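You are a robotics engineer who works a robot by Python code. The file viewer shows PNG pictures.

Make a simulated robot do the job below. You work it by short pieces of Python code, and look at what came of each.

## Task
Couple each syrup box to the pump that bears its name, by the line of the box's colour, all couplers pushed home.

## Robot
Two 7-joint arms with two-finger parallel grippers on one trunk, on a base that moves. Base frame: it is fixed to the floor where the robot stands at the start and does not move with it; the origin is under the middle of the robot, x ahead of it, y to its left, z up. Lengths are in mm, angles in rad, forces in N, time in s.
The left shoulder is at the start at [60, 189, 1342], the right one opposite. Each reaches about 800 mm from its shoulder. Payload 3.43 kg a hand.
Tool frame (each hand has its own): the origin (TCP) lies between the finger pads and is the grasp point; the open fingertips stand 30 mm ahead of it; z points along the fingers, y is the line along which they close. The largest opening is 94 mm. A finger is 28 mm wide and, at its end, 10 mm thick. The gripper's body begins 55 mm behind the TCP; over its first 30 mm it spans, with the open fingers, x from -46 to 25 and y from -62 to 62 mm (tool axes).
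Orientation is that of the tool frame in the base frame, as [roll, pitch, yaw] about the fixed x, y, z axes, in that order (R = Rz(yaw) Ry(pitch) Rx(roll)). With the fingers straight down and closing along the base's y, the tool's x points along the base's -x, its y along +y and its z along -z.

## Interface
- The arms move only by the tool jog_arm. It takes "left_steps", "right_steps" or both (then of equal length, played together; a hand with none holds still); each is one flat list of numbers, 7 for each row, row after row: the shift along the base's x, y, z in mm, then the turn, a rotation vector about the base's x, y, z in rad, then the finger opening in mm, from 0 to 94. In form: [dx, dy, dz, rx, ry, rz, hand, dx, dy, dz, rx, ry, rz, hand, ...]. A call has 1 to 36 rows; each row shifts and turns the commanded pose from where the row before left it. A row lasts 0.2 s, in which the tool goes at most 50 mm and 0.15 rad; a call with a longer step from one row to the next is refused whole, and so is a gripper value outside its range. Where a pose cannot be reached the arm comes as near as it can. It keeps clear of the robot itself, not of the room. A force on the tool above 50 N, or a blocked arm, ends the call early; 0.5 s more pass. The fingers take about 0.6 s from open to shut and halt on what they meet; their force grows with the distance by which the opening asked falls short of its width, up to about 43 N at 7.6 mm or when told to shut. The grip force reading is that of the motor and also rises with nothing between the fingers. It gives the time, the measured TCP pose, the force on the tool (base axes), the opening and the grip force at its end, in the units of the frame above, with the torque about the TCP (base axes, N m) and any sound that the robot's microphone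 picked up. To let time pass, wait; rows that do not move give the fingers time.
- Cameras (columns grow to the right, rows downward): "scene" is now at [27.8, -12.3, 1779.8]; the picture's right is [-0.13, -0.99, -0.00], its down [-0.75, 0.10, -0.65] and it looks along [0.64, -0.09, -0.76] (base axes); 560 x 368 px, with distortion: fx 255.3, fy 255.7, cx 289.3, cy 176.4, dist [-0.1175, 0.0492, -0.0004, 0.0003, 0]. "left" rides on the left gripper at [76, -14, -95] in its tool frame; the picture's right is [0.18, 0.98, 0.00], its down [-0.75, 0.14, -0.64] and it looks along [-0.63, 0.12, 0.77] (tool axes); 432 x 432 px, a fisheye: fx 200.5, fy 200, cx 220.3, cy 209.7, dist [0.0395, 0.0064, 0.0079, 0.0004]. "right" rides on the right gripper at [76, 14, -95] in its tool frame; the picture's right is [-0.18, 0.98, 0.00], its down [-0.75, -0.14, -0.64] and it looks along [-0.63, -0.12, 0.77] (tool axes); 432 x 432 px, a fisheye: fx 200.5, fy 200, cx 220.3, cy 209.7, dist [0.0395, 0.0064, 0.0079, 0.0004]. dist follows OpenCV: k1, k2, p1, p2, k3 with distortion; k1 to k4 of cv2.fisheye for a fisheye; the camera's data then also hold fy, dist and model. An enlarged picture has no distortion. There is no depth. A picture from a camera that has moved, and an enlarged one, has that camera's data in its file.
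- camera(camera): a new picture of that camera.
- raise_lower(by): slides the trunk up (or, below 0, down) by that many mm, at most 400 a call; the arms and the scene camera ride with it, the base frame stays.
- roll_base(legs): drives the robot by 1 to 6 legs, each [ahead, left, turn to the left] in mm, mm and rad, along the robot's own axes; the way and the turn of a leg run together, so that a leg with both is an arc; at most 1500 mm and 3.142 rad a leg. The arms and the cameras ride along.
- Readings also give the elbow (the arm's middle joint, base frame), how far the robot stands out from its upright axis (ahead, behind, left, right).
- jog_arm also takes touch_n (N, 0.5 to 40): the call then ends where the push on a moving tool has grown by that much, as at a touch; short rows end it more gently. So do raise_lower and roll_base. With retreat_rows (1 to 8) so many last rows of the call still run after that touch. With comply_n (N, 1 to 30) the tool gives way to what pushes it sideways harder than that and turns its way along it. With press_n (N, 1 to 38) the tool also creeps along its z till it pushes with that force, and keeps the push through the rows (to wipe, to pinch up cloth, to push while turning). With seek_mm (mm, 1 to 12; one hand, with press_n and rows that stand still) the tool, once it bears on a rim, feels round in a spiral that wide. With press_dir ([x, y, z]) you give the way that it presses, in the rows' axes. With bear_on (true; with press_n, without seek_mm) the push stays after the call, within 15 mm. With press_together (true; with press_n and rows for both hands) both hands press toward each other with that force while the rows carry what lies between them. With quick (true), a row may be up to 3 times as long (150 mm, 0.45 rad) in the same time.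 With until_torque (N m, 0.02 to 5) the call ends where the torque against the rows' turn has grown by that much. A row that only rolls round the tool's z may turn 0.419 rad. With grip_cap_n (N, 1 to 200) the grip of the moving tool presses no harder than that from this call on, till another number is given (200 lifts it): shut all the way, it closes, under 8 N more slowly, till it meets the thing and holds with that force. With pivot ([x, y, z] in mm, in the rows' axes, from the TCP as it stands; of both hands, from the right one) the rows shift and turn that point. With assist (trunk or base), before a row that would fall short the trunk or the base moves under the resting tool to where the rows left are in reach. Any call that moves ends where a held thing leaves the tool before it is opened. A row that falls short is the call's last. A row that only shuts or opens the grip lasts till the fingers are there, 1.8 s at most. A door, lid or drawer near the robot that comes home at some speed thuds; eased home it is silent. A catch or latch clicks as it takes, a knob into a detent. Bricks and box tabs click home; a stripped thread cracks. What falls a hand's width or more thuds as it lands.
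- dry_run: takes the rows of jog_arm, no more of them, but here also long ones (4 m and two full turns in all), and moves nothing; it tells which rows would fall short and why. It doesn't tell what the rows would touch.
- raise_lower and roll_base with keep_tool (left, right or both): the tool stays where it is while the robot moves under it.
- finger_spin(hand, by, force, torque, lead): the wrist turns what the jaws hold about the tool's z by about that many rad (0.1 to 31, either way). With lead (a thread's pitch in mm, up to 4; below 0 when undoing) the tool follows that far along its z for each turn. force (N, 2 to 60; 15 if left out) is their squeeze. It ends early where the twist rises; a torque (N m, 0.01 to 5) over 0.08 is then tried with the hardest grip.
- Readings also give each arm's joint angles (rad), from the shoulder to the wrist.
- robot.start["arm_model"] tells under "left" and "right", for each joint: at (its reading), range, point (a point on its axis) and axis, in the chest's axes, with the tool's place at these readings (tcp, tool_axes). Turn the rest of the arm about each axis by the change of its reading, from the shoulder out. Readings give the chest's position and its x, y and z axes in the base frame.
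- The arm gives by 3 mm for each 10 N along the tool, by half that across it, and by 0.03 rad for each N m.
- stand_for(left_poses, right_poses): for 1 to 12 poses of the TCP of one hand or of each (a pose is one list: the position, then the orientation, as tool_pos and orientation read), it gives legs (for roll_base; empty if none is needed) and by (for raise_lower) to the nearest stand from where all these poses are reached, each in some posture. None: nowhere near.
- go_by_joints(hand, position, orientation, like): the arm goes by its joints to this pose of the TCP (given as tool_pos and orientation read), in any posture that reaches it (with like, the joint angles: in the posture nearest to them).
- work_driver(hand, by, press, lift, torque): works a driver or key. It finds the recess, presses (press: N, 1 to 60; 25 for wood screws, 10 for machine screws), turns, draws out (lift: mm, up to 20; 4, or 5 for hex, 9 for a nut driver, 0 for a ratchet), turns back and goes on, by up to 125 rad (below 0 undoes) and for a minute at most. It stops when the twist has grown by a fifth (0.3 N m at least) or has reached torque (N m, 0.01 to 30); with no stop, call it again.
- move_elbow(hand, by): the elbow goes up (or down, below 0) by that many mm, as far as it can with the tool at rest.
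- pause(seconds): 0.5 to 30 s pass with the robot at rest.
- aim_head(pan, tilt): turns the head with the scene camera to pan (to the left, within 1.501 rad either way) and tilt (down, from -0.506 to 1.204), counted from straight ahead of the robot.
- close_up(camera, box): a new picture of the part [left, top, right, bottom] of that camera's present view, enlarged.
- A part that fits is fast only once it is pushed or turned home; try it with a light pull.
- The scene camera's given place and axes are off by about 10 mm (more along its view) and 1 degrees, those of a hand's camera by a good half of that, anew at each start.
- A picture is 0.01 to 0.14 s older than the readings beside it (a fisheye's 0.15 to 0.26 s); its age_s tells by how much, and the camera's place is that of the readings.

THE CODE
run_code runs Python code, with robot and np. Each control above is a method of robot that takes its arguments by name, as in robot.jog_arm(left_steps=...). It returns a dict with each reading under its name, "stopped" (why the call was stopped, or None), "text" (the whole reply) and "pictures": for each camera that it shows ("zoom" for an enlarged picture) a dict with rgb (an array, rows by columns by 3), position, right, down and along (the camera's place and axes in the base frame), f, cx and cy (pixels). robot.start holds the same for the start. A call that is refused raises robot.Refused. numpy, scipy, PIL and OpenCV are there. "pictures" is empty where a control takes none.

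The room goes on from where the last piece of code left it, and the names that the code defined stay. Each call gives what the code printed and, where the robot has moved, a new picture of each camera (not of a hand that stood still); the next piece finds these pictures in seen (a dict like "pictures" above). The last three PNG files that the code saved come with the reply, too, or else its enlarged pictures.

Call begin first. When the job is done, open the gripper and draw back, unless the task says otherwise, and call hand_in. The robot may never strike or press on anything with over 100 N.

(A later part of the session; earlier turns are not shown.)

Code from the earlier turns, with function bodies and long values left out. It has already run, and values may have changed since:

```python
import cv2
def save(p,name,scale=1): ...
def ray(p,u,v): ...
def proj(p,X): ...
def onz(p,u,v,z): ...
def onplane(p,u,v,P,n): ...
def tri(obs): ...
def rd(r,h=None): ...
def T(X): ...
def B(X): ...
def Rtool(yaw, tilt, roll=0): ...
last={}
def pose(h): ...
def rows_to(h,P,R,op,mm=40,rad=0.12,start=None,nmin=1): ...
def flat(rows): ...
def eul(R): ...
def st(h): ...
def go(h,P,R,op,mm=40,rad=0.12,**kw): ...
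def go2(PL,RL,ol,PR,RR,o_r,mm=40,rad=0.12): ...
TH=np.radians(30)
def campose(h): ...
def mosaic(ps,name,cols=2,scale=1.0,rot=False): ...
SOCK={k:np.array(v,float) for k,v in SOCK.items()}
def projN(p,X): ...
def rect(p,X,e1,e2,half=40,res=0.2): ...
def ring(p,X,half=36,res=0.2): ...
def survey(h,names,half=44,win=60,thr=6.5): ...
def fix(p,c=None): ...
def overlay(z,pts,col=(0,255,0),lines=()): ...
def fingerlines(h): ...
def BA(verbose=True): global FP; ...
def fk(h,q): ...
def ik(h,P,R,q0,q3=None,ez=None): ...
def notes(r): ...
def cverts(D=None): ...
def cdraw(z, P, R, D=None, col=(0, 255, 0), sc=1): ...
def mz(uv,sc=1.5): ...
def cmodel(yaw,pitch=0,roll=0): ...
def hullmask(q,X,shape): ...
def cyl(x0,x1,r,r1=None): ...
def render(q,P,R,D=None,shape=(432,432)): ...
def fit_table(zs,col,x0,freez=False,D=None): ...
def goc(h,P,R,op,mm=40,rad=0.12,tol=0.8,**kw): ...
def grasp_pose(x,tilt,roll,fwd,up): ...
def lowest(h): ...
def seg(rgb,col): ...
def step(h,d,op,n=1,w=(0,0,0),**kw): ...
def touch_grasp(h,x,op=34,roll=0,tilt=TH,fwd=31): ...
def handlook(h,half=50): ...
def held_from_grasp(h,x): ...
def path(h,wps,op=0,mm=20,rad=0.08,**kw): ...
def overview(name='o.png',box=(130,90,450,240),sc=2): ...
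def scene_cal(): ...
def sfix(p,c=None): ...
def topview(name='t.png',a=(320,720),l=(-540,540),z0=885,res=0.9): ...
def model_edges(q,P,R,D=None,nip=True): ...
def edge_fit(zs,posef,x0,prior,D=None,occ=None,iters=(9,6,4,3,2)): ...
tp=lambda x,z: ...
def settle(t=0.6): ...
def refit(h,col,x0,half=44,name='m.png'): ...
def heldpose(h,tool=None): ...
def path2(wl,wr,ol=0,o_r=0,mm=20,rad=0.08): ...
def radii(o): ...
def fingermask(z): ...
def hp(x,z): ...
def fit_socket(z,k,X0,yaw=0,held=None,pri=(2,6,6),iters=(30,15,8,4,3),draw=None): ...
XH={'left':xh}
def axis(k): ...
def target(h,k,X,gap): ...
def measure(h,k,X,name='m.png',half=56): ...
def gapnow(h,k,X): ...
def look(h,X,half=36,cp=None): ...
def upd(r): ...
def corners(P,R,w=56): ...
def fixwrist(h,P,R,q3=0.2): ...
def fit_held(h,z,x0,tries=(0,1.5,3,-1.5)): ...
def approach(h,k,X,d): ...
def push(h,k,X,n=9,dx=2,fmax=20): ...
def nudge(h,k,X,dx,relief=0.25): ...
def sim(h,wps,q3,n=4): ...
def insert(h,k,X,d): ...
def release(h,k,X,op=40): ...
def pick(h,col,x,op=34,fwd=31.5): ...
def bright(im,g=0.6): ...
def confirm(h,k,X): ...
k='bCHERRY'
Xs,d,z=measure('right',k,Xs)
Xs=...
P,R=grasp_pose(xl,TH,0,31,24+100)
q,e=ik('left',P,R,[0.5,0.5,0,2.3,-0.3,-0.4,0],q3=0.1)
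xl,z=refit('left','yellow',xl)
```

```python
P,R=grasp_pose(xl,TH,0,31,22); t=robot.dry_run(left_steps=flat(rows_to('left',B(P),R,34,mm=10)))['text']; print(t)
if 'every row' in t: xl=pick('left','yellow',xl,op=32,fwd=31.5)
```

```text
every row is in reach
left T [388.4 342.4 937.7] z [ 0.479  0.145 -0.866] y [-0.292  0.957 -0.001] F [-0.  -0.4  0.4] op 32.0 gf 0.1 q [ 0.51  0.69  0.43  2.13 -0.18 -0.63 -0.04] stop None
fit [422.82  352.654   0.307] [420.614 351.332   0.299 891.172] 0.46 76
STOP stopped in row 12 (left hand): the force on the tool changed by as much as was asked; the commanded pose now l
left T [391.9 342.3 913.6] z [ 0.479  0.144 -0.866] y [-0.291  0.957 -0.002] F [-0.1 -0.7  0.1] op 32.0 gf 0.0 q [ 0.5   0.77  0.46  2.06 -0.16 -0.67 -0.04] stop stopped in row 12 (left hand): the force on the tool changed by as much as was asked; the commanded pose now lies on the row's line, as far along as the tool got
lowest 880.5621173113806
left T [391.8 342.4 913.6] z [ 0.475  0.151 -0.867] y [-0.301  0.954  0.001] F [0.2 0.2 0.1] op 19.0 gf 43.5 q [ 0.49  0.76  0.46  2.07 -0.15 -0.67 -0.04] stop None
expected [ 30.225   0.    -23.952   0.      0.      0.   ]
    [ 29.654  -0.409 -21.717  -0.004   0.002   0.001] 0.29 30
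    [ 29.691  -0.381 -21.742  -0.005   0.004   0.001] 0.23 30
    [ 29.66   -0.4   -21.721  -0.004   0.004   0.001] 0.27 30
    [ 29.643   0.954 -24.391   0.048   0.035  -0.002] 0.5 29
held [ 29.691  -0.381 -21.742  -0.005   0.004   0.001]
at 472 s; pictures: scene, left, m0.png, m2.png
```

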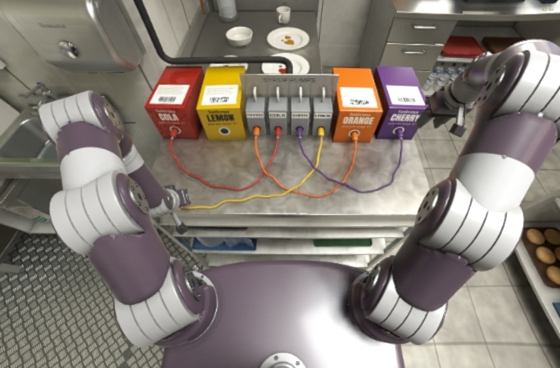

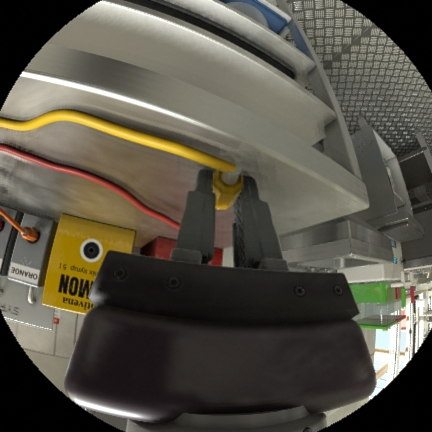

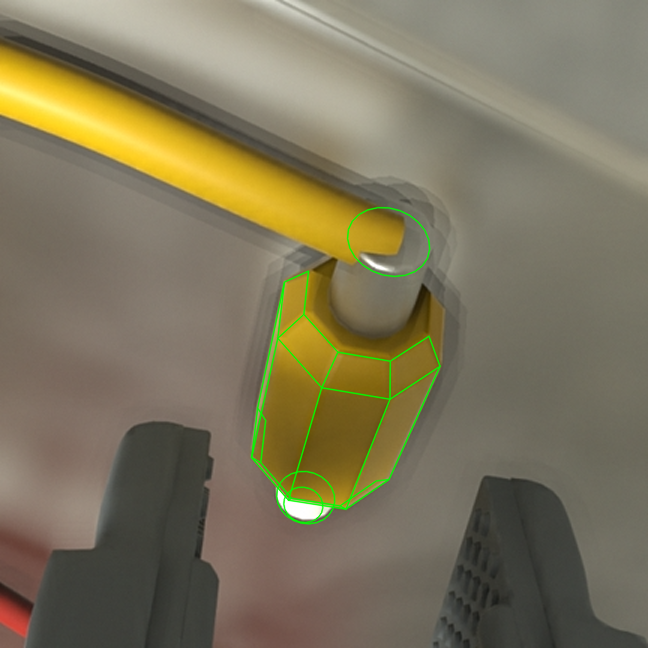

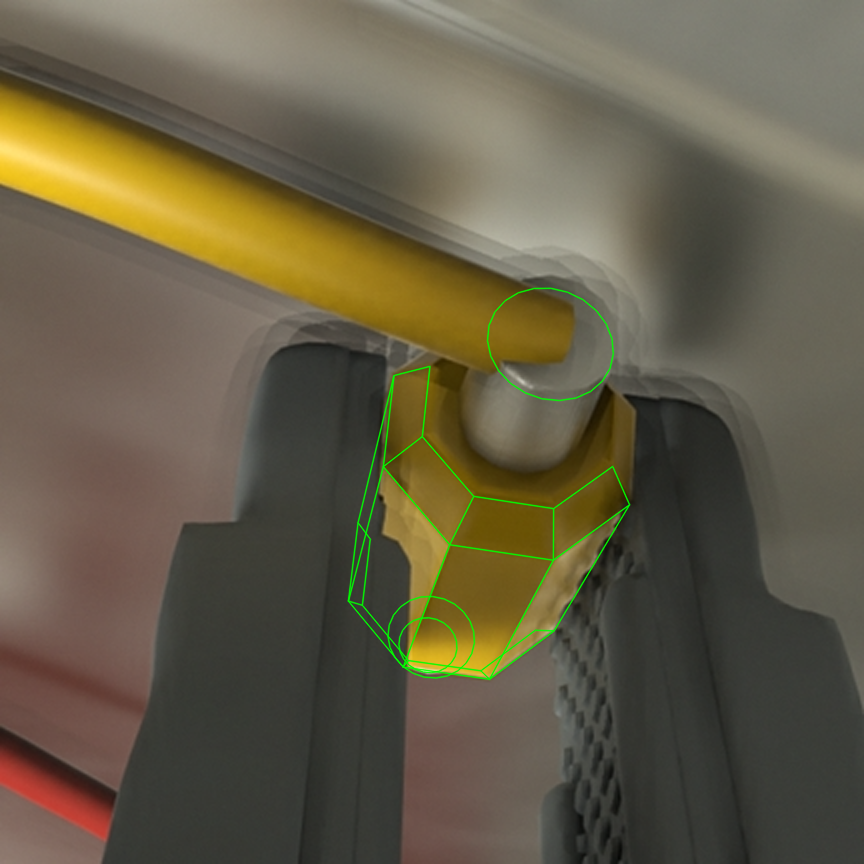

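```python
sh=T(np.array(last['chest position'])+np.array(last['chest axes']).T@[59,189,0]); print(sh)
def inplane(P): return (P,Rtool(np.arctan2(P[1]-sh[1],P[0]-sh[0]),TH))
pl,Rl=pose('left')
path('left',[([393,338,960],Rl),inplane([410,320,1030]),inplane([490,290,1050])],mm=15,rad=0.06)
sim('left',[inplane([580,250,1050])],last['left_joint angles'][2])
settle(); topview();
```

```text
[  61.295  185.327 1228.219]
left T [ 491.   290.  1048.6] z [ 0.486  0.116 -0.866] y [-0.23   0.973  0.001] F [0.6 0.2 0.9] op 18.9 gf 42.9 q [ 0.24  0.5   0.22  2.04 -0.01 -0.14  0.  ] stop None
   [ 513.  280. 1049.] [ 0.2   0.53  0.22  1.95  0.   -0.09 -0.  ] 0.0 1458.0
   [ 536.  270. 1049.] [ 0.17  0.56  0.22  1.87  0.04 -0.04 -0.04] 0.0 1450.0
   [ 558.  260. 1050.] [ 0.15  0.6   0.22  1.77 -0.07  0.02  0.07] 0.0 1441.0
   [ 580.  250. 1050.] [ 0.12  0.64  0.22  1.67  0.    0.07 -0.  ] 0.0 1431.0
at 476 s; pictures: scene, left, t.png
```

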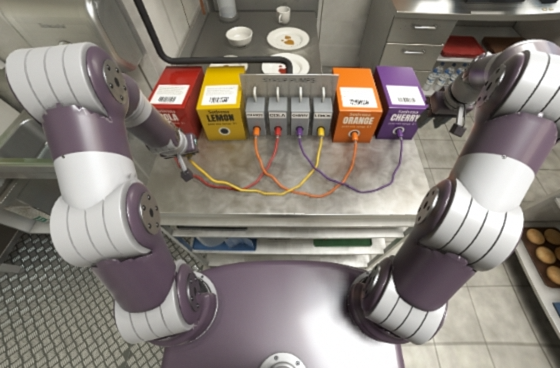

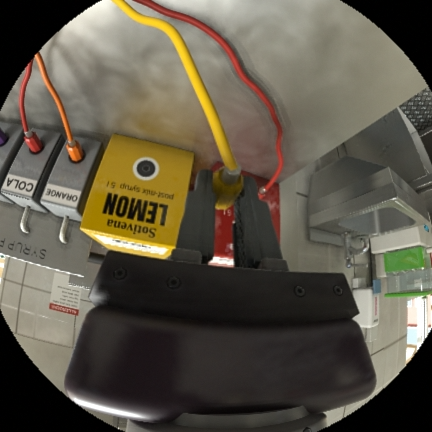

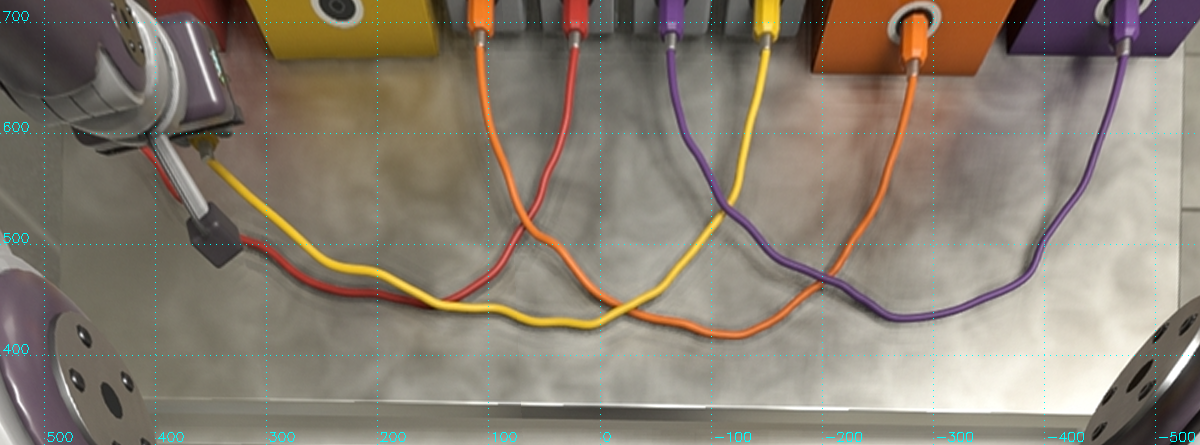

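```python
path('left',[inplane([540,260,1050]),inplane([590,224,1055])],mm=12,rad=0.05)
upd(robot.move_elbow(hand='left',by=-45)); st('left')
upd(robot.raise_lower(by=-90)); st('left'); st('right')
k='bLEMON'; Xs=SOCK[k].copy()
settle(); z=handlook('left'); XH['left']=fit_held('left',z,XH['left'],tries=(0,0.7,-0.7))
path('left',[target('left',k,Xs,18)],mm=6,rad=0.03)
Xs,d,z=measure('left',k,Xs)
```

```text
left T [ 588.1  225.5 1055.9] z [ 0.501  0.036 -0.865] y [-0.075  0.997 -0.002] F [-1.  -0.6 -1.6] op 18.9 gf 43.3 q [ 0.07  0.69  0.13  1.71  0.03  0.09 -0.03] stop None
left T [ 588.3  225.6 1056.4] z [ 0.502  0.036 -0.864] y [-0.076  0.997 -0.002] F [ 0.3  1.4 -0.3] op 18.9 gf 43.0 q [ 0.07  0.28  0.92  1.13  0.01  0.28 -0.01] stop None
left T [587.8 224.  965.7] z [ 0.501  0.036 -0.865] y [-0.076  0.997 -0.002] F [ 0.2  0.4 -0.2] op 18.9 gf 42.8 q [ 0.07  0.29  0.92  1.13  0.01  0.27 -0.01] stop None
right T [ 519.1 -421.8 1062.9] z [ 0.3   -0.001 -0.954] y [-0.002  1.    -0.002] F [ 0.3 -0.4  0. ] op 39.9 gf 0.0 q [ 0.53  0.63 -0.05  1.55  0.22  0.75 -0.67] stop None
    [ 29.979  -0.155 -22.267  -0.031   0.04   -0.001] 0.31 29
    [ 29.944  -0.164 -22.249  -0.031   0.04   -0.001] 0.31 29
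    [ 30.288  -0.171 -22.363  -0.032   0.036  -0.001] 0.31 28
held [ 29.979  -0.155 -22.267  -0.031   0.04   -0.001]
left T [601.6 219.8 960. ] z [ 0.528  0.013 -0.849] y [-0.025  1.    -0.001] F [ 0.4 -0.4 -0.5] op 18.9 gf 42.7 q [ 0.07  0.34  0.92  1.08  0.11  0.25 -0.15] stop None
socket [667.8 220.7 936.9] n 42 res 0.21
gap 18.7 need left -1.2 up -1.4 dir [ 1.     0.024 -0.003]
at 484 s; pictures: scene, right, left, m.png
```

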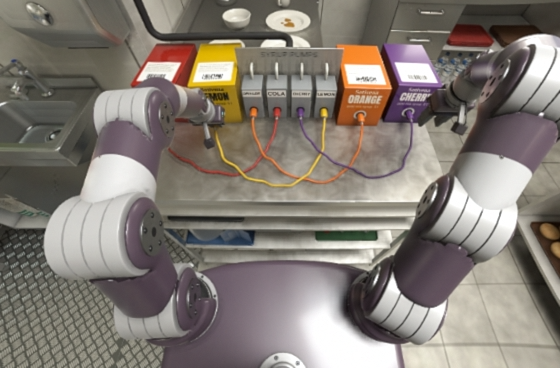

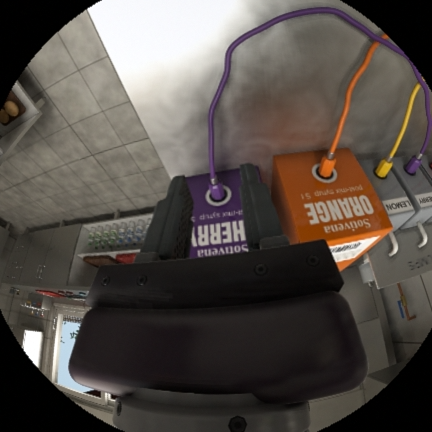

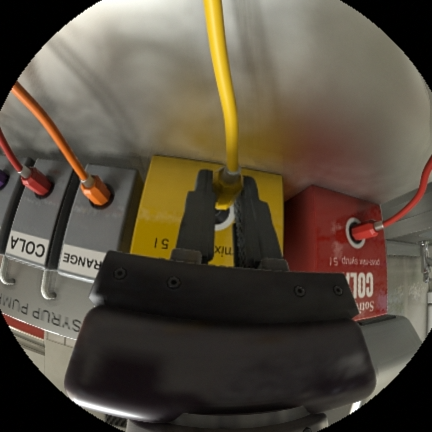

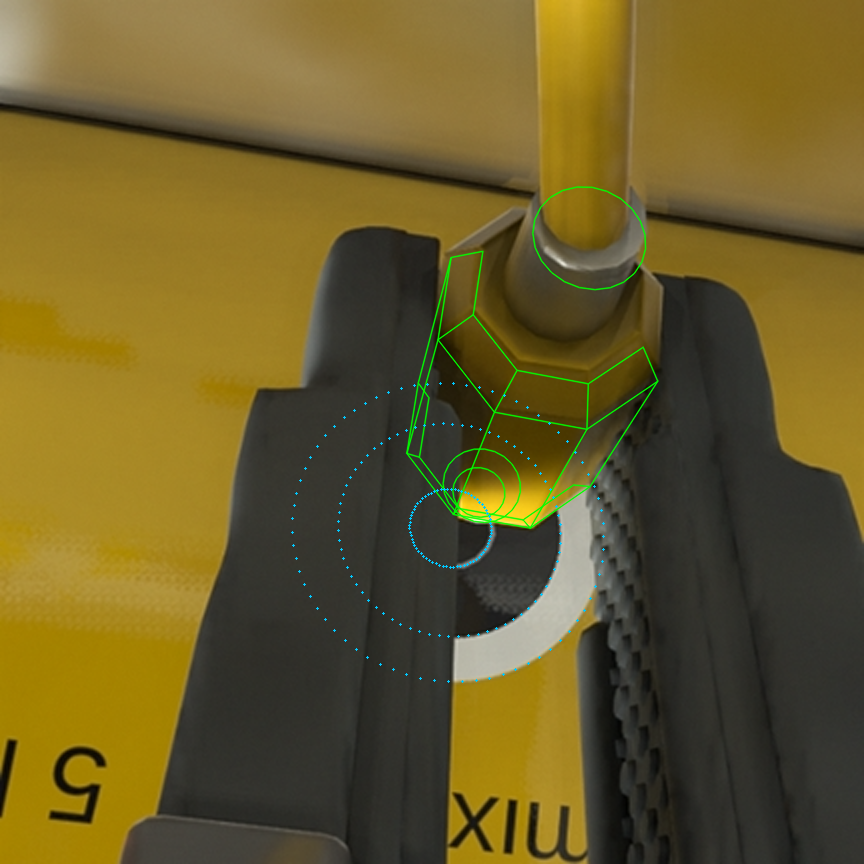

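```python
XH['left']=np.array([29.7,-0.38,-21.7,-0.008,0.004,0.003])
path('left',[target('left',k,Xs,16)],mm=6,rad=0.03)
Xs,d,z=measure('left',k,Xs)
if np.linalg.norm(d[1:])<5: Xs,ok=insert('left',k,Xs,d)
```

```text
left T [605.6 220.3 958.2] z [ 0.504  0.012 -0.864] y [-0.018  1.     0.003] F [ 0.8 -0.2 -0.3] op 18.9 gf 42.8 q [ 0.07  0.38  0.89  1.05  0.09  0.3  -0.14] stop None
socket [668.  218.8 937.4] n 46 res 0.26
gap 14.8 need left -1.0 up 0.4 dir [ 1.     0.021 -0.005]
socket [668.2 220.4 936.4] n 46 res 0.26
gap 10.5 need left -0.5 up 1.1 dir [ 1.     0.021 -0.004]
socket [668.1 219.1 936.7] n 44 res 0.18
gap 6.5 need left -0.4 up 0.7 dir [ 1.     0.02  -0.004]
socket [668.1 220.9 935.2] n 43 res 0.2
gap 6.5 need left 0.1 up -0.2 dir [ 1.     0.021 -0.005]
  depth 7.9 off left -0.8 up 0.1 F [-1.3  2.5 -2. ] Tq [0.05 0.09 0.07] []
  depth 10.1 off left -0.2 up 0.9 F [-3.4 -1.4 -1.4] Tq [-0.    0.13  0.  ] []
  depth 12.7 off left 0.1 up 1.5 F [-2.5 -0.6 -1.6] Tq [ 0.01  0.16 -0.02] []
  depth 15.0 off left 0.5 up 0.8 F [-3.2  1.5 -2.4] Tq [0.05 0.14 0.06] []
  depth 15.8 off left -0.3 up 0.8 F [-7.3  1.1 -1.3] Tq [-0.    0.18  0.05] []
  depth 15.3 off left -0.3 up 1.8 F [-10.9   0.8  -0.1] Tq [0.01 0.23 0.04] []
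  depth 17.6 off left 1.2 up 1.6 F [-12.7   0.3  -0.9] Tq [0.   0.34 0.06] []
  HEARD snap
  depth 19.6 off left 0.1 up 1.4 F [-11.8   1.3  -0.6] Tq [-0.01  0.28  0.04] [('heard', 'snap')]
snap True
  depth 19.6 off left 0.1 up 1.4 F [-15.   -0.9  -0.3] Tq [0.   0.27 0.09] []
  depth 19.6 off left 0.1 up 1.4 F [-15.   -0.9  -0.3] Tq [0.   0.27 0.09] []
  depth 19.5 off left 0.0 up 1.5 F [-7.9 -1.1 -1.5] Tq [-0.04  0.18  0.02] []
  depth 19.5 off left 0.1 up 1.4 F [-2.1 -1.1 -2.5] Tq [0.   0.15 0.06] []
  depth 19.8 off left 0.4 up 0.4 F [ 2.9  1.2 -1.4] Tq [ 0.02 -0.01  0.01] []
  depth 19.8 off left 0.3 up 0.5 F [ 8.4  0.9 -1. ] Tq [ 0.02 -0.12  0.04] []
  depth 19.8 off left 0.3 up 0.5 F [ 8.4  0.9 -1. ] Tq [ 0.02 -0.12  0.04] []
moved under pull 0.2
  depth 19.8 off left 0.3 up 0.4 F [ 2.8  1.1 -0.2] Tq [-0.01 -0.06  0.02] []
  depth 19.8 off left 0.2 up 0.4 F [-3.1  0.8 -1.5] Tq [0.07 0.07 0.05] []
  depth 19.9 off left 0.3 up 0.5 F [-4.5  1.5  0.6] Tq [0.05 0.13 0.06] []
  depth 19.8 off left 0.2 up 0.4 F [-10.2  -1.   -1.1] Tq [-0.04  0.17  0.08] []
  depth 19.9 off left 0.3 up 0.3 F [-14.   -0.8   2.1] Tq [-0.03  0.21  0.06] []
  depth 19.7 off left 0.9 up 0.3 F [-19.7   1.6  -0.1] Tq [0.07 0.24 0.11] []
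at 514 s; pictures: scene, left, m.png
```

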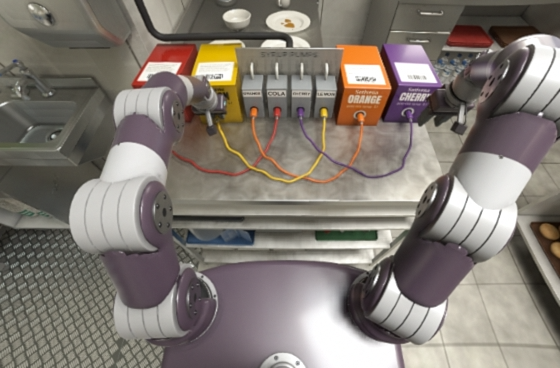

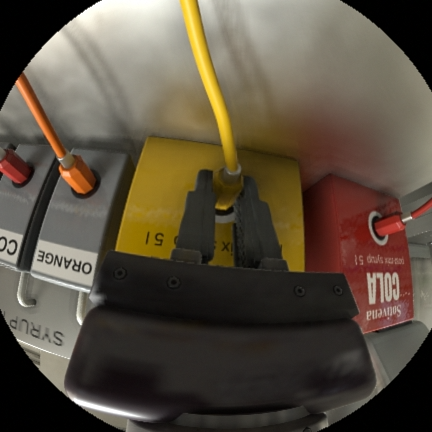

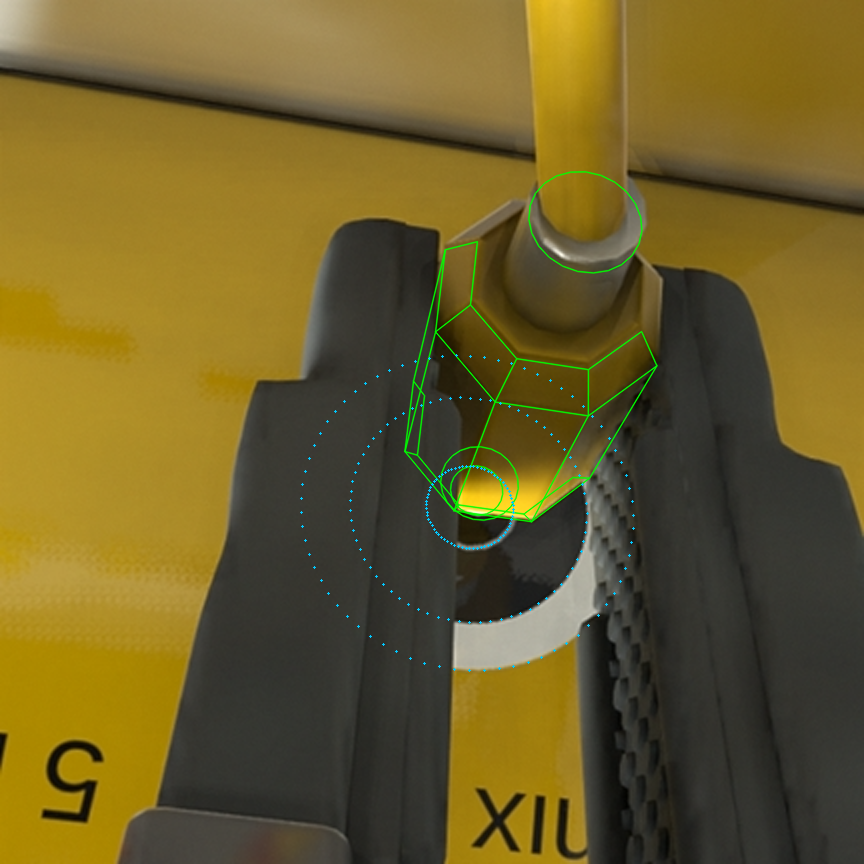

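```python
release('left',k,Xs)
upd(robot.raise_lower(by=40))
path2([([540,250,1070],Rtool(0.0,0.25)),([570,300,1085],Rtool(-0.3,0.1))],[([540,-380,1085],Rtool(0.1,0.2)),([560,-340,1085],Rtool(0.3,0.1))],ol=90,o_r=90,mm=20)
settle()
ims=[]
for h,ks in(('left',['bCOLA','bLEMON','pORANGE','pCOLA']),('right',['pCHERRY','pLEMON','bORANGE','bCHERRY'])):
    cp=campose(h)
    for kk in ks:
        z=look(h,SOCK[kk]-[12,0,0],24,cp); im=np.ascontiguousarray(bright(z['rgb'],0.75)[::-1,::-1]); cv2.putText(im,kk,(6,24),0,0.8,(255,255,255),2); ims.append(im)
mosaic(ims,'m.png',4,0.9)
```

```text
depth 19.6 off left 0.9 up 0.4 F [-14.4  -1.    0. ] Tq [-0.02  0.29  0.08] []
  depth 19.6 off left 0.8 up 0.6 F [-7.1 -3.3 -1.7] Tq [0.04 0.19 0.07] []
  depth 19.6 off left 1.0 up 0.6 F [-1.2  1.2 -6.3] Tq [-0.04  0.17  0.03] []
left T [ 598.6  219.1 1012.9] z [ 0.502  0.015 -0.865] y [-0.022  1.     0.005] F [ 0.7  0.8 -0.2] op 40.0 gf 0.1 q [ 0.07  0.27  0.83  1.12  0.06  0.4  -0.1 ] stop None
DRY left hand would fall short: row 9 (row 9: joint 6 at its end (1 is at the shoulder); short by 11.0 mm and 0.052 rad; the last pose is in reach with the trunk moved by 50.0 mm; with assist the robot looks for a place from which the rows are in reach)
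right hand would fall short: row 8, 9 (row 8: joint 6 at its end (1 is at the shoulder); short by 6.0 mm and 0.035 rad; the last pose is in reach with the trunk moved by 50.0 mm; with assist the robot looks for a place from which the rows are in reach)
at 524 s; pictures: scene, right, left, m.png
```

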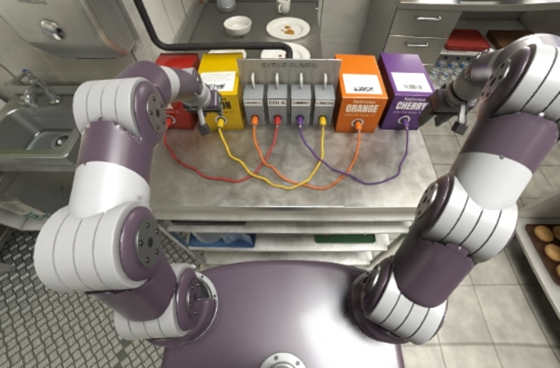

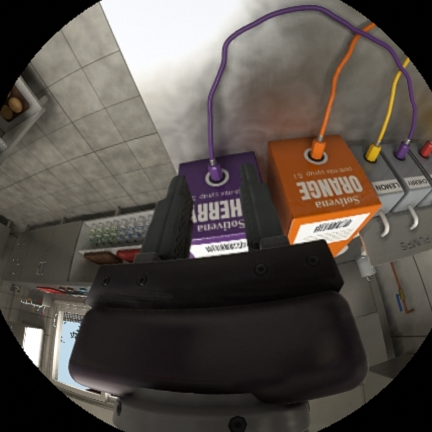

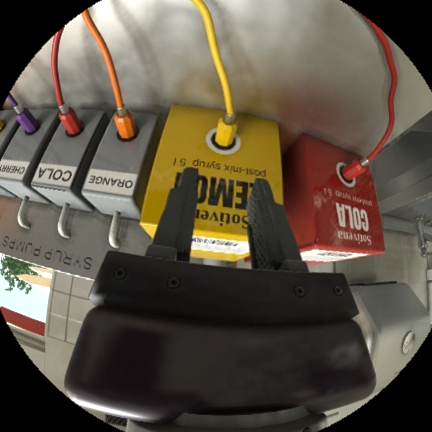

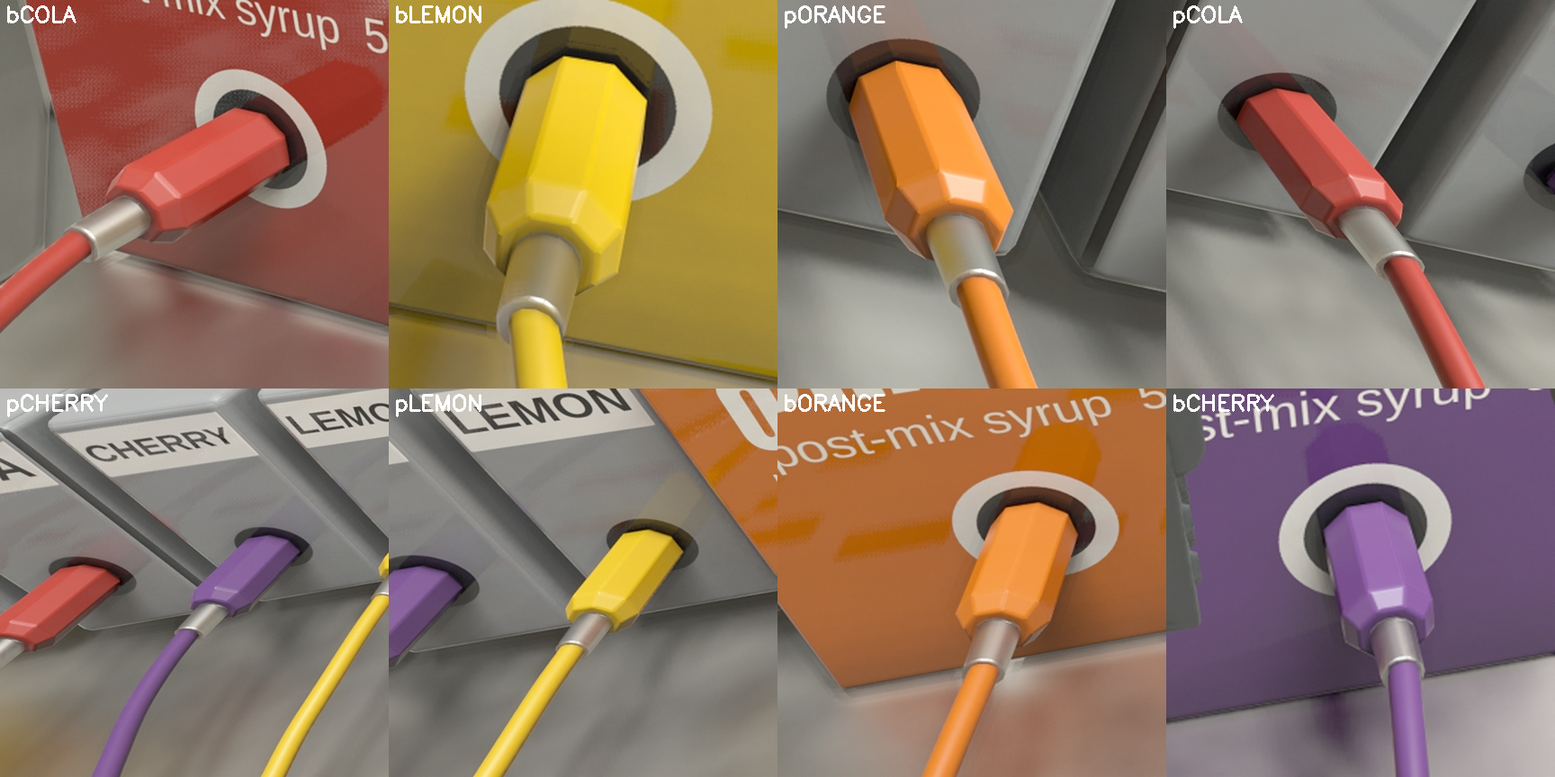

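```python
upd(robot.raise_lower(by=130))
path2([([610,260,1170],Rtool(0.0,0.1))],[([600,-280,1170],Rtool(0.0,0.1))],ol=90,o_r=90,mm=20)
settle()
ims=[]
for h,ks in(('left',['bCOLA','bLEMON','pORANGE','pCOLA']),('right',['pCHERRY','pLEMON','bORANGE','bCHERRY'])):
    cp=campose(h)
    for kk in ks:
        z=look(h,SOCK[kk]-[12,0,0],20,cp); im=np.ascontiguousarray(bright(z['rgb'],0.75)[::-1,::-1]); cv2.putText(im,kk,(6,24),0,0.8,(255,255,255),2); ims.append(im)
mosaic(ims,'m.png',4,0.9)
path2([([400,400,1200],Rtool(0.0,0.1))],[([400,-400,1200],Rtool(0.0,0.1))],ol=90,o_r=90,mm=30)
upd(robot.raise_lower(by=-80))
settle(2); overview(box=(130,70,450,230));
```

```text
DRY left hand would fall short: row 9 (row 9: joint 6 at its end (1 is at the shoulder); short by 3.0 mm and 0.035 rad; the last pose is in reach with the trunk moved by 50.0 mm; with assist the robot looks for a place from which the rows are in reach)
left T [ 401.1  401.2 1198.9] z [ 0.104 -0.005 -0.995] y [-0.001  1.    -0.006] F [0.1 0.6 0. ] op 90.2 gf 0.1 q [ 0.59  0.04  0.82  1.36  0.09  0.84 -0.65] stop None
right T [ 399.  -398.4 1198.3] z [ 0.103 -0.003 -0.995] y [-0.001  1.    -0.004] F [ 0.2 -0.1  0.4] op 90.0 gf 0.0 q [ 0.58  0.4   0.06  1.91  0.09  0.68 -0.65] stop None
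at 533 s; pictures: scene, right, left, m.png, o.png
```

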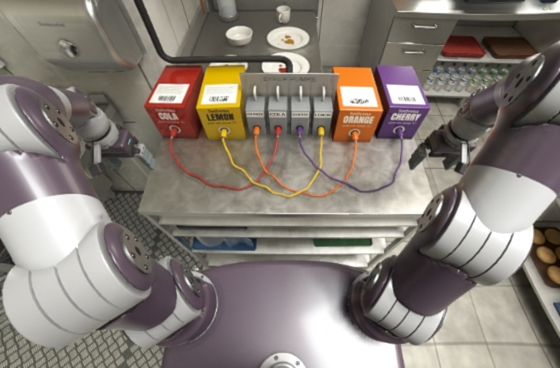

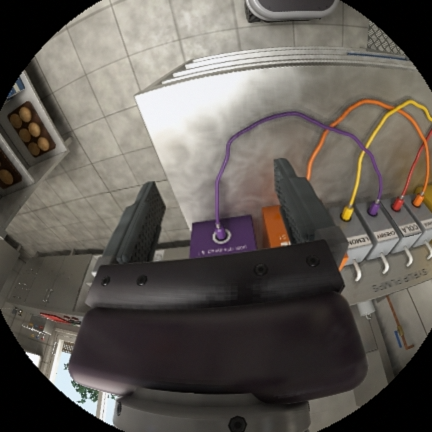

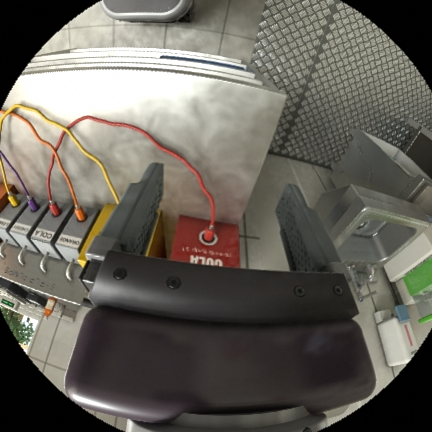

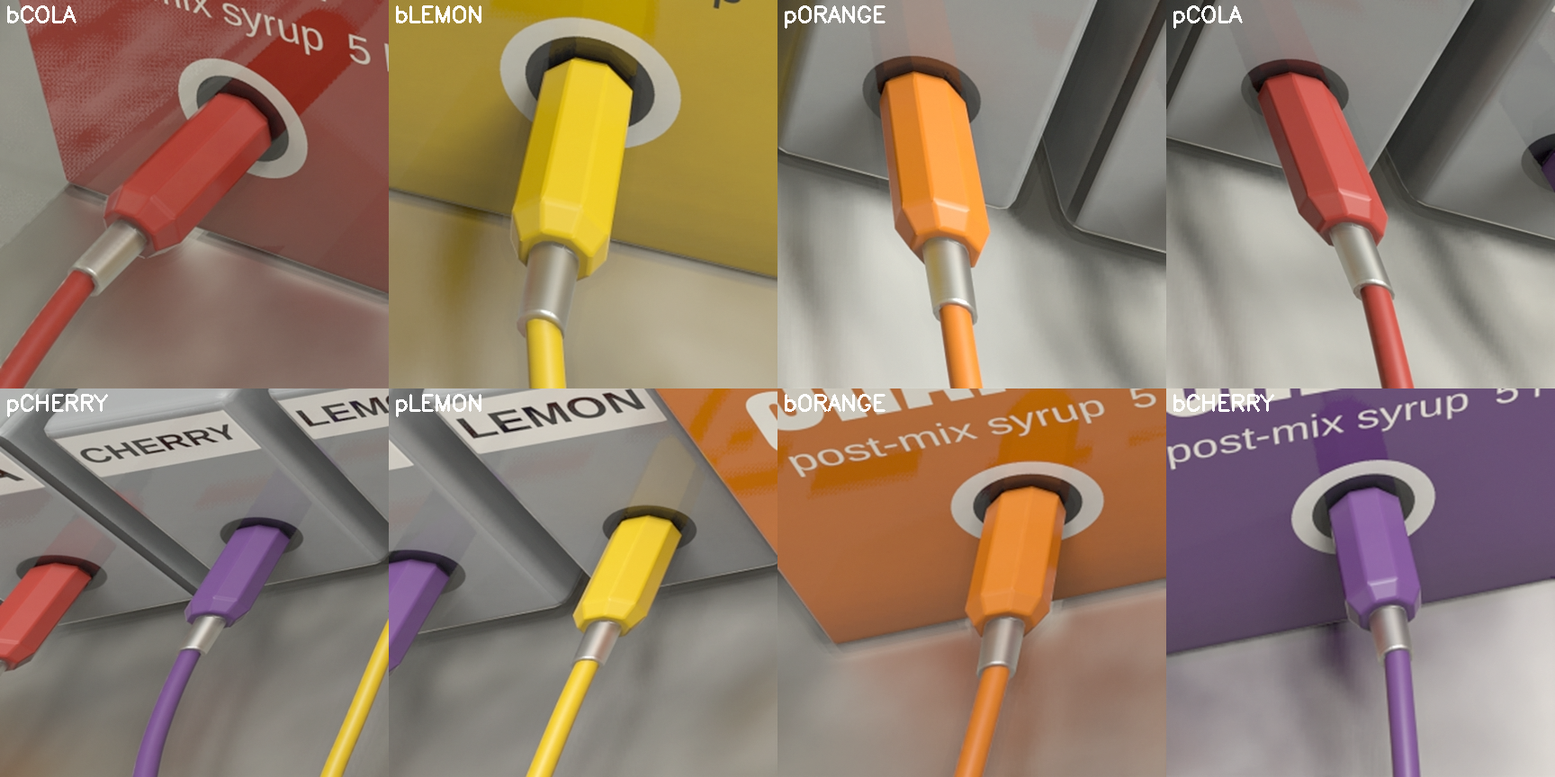

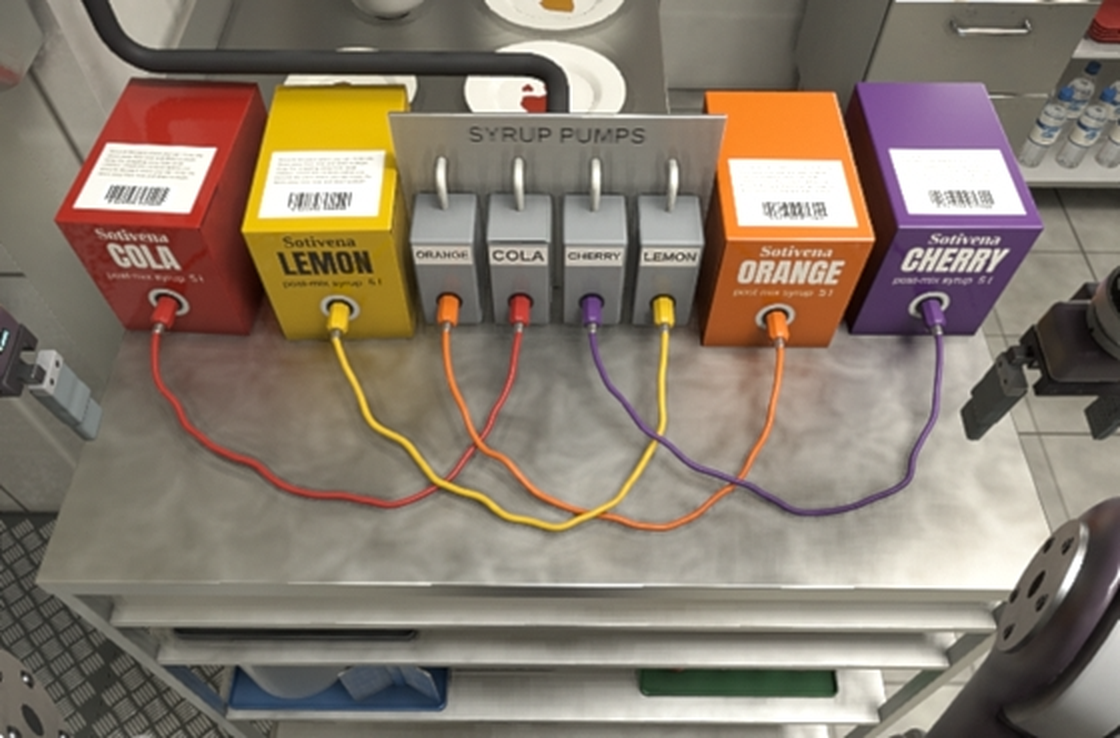

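Request:
hand_in()

```text
Handed in.
```

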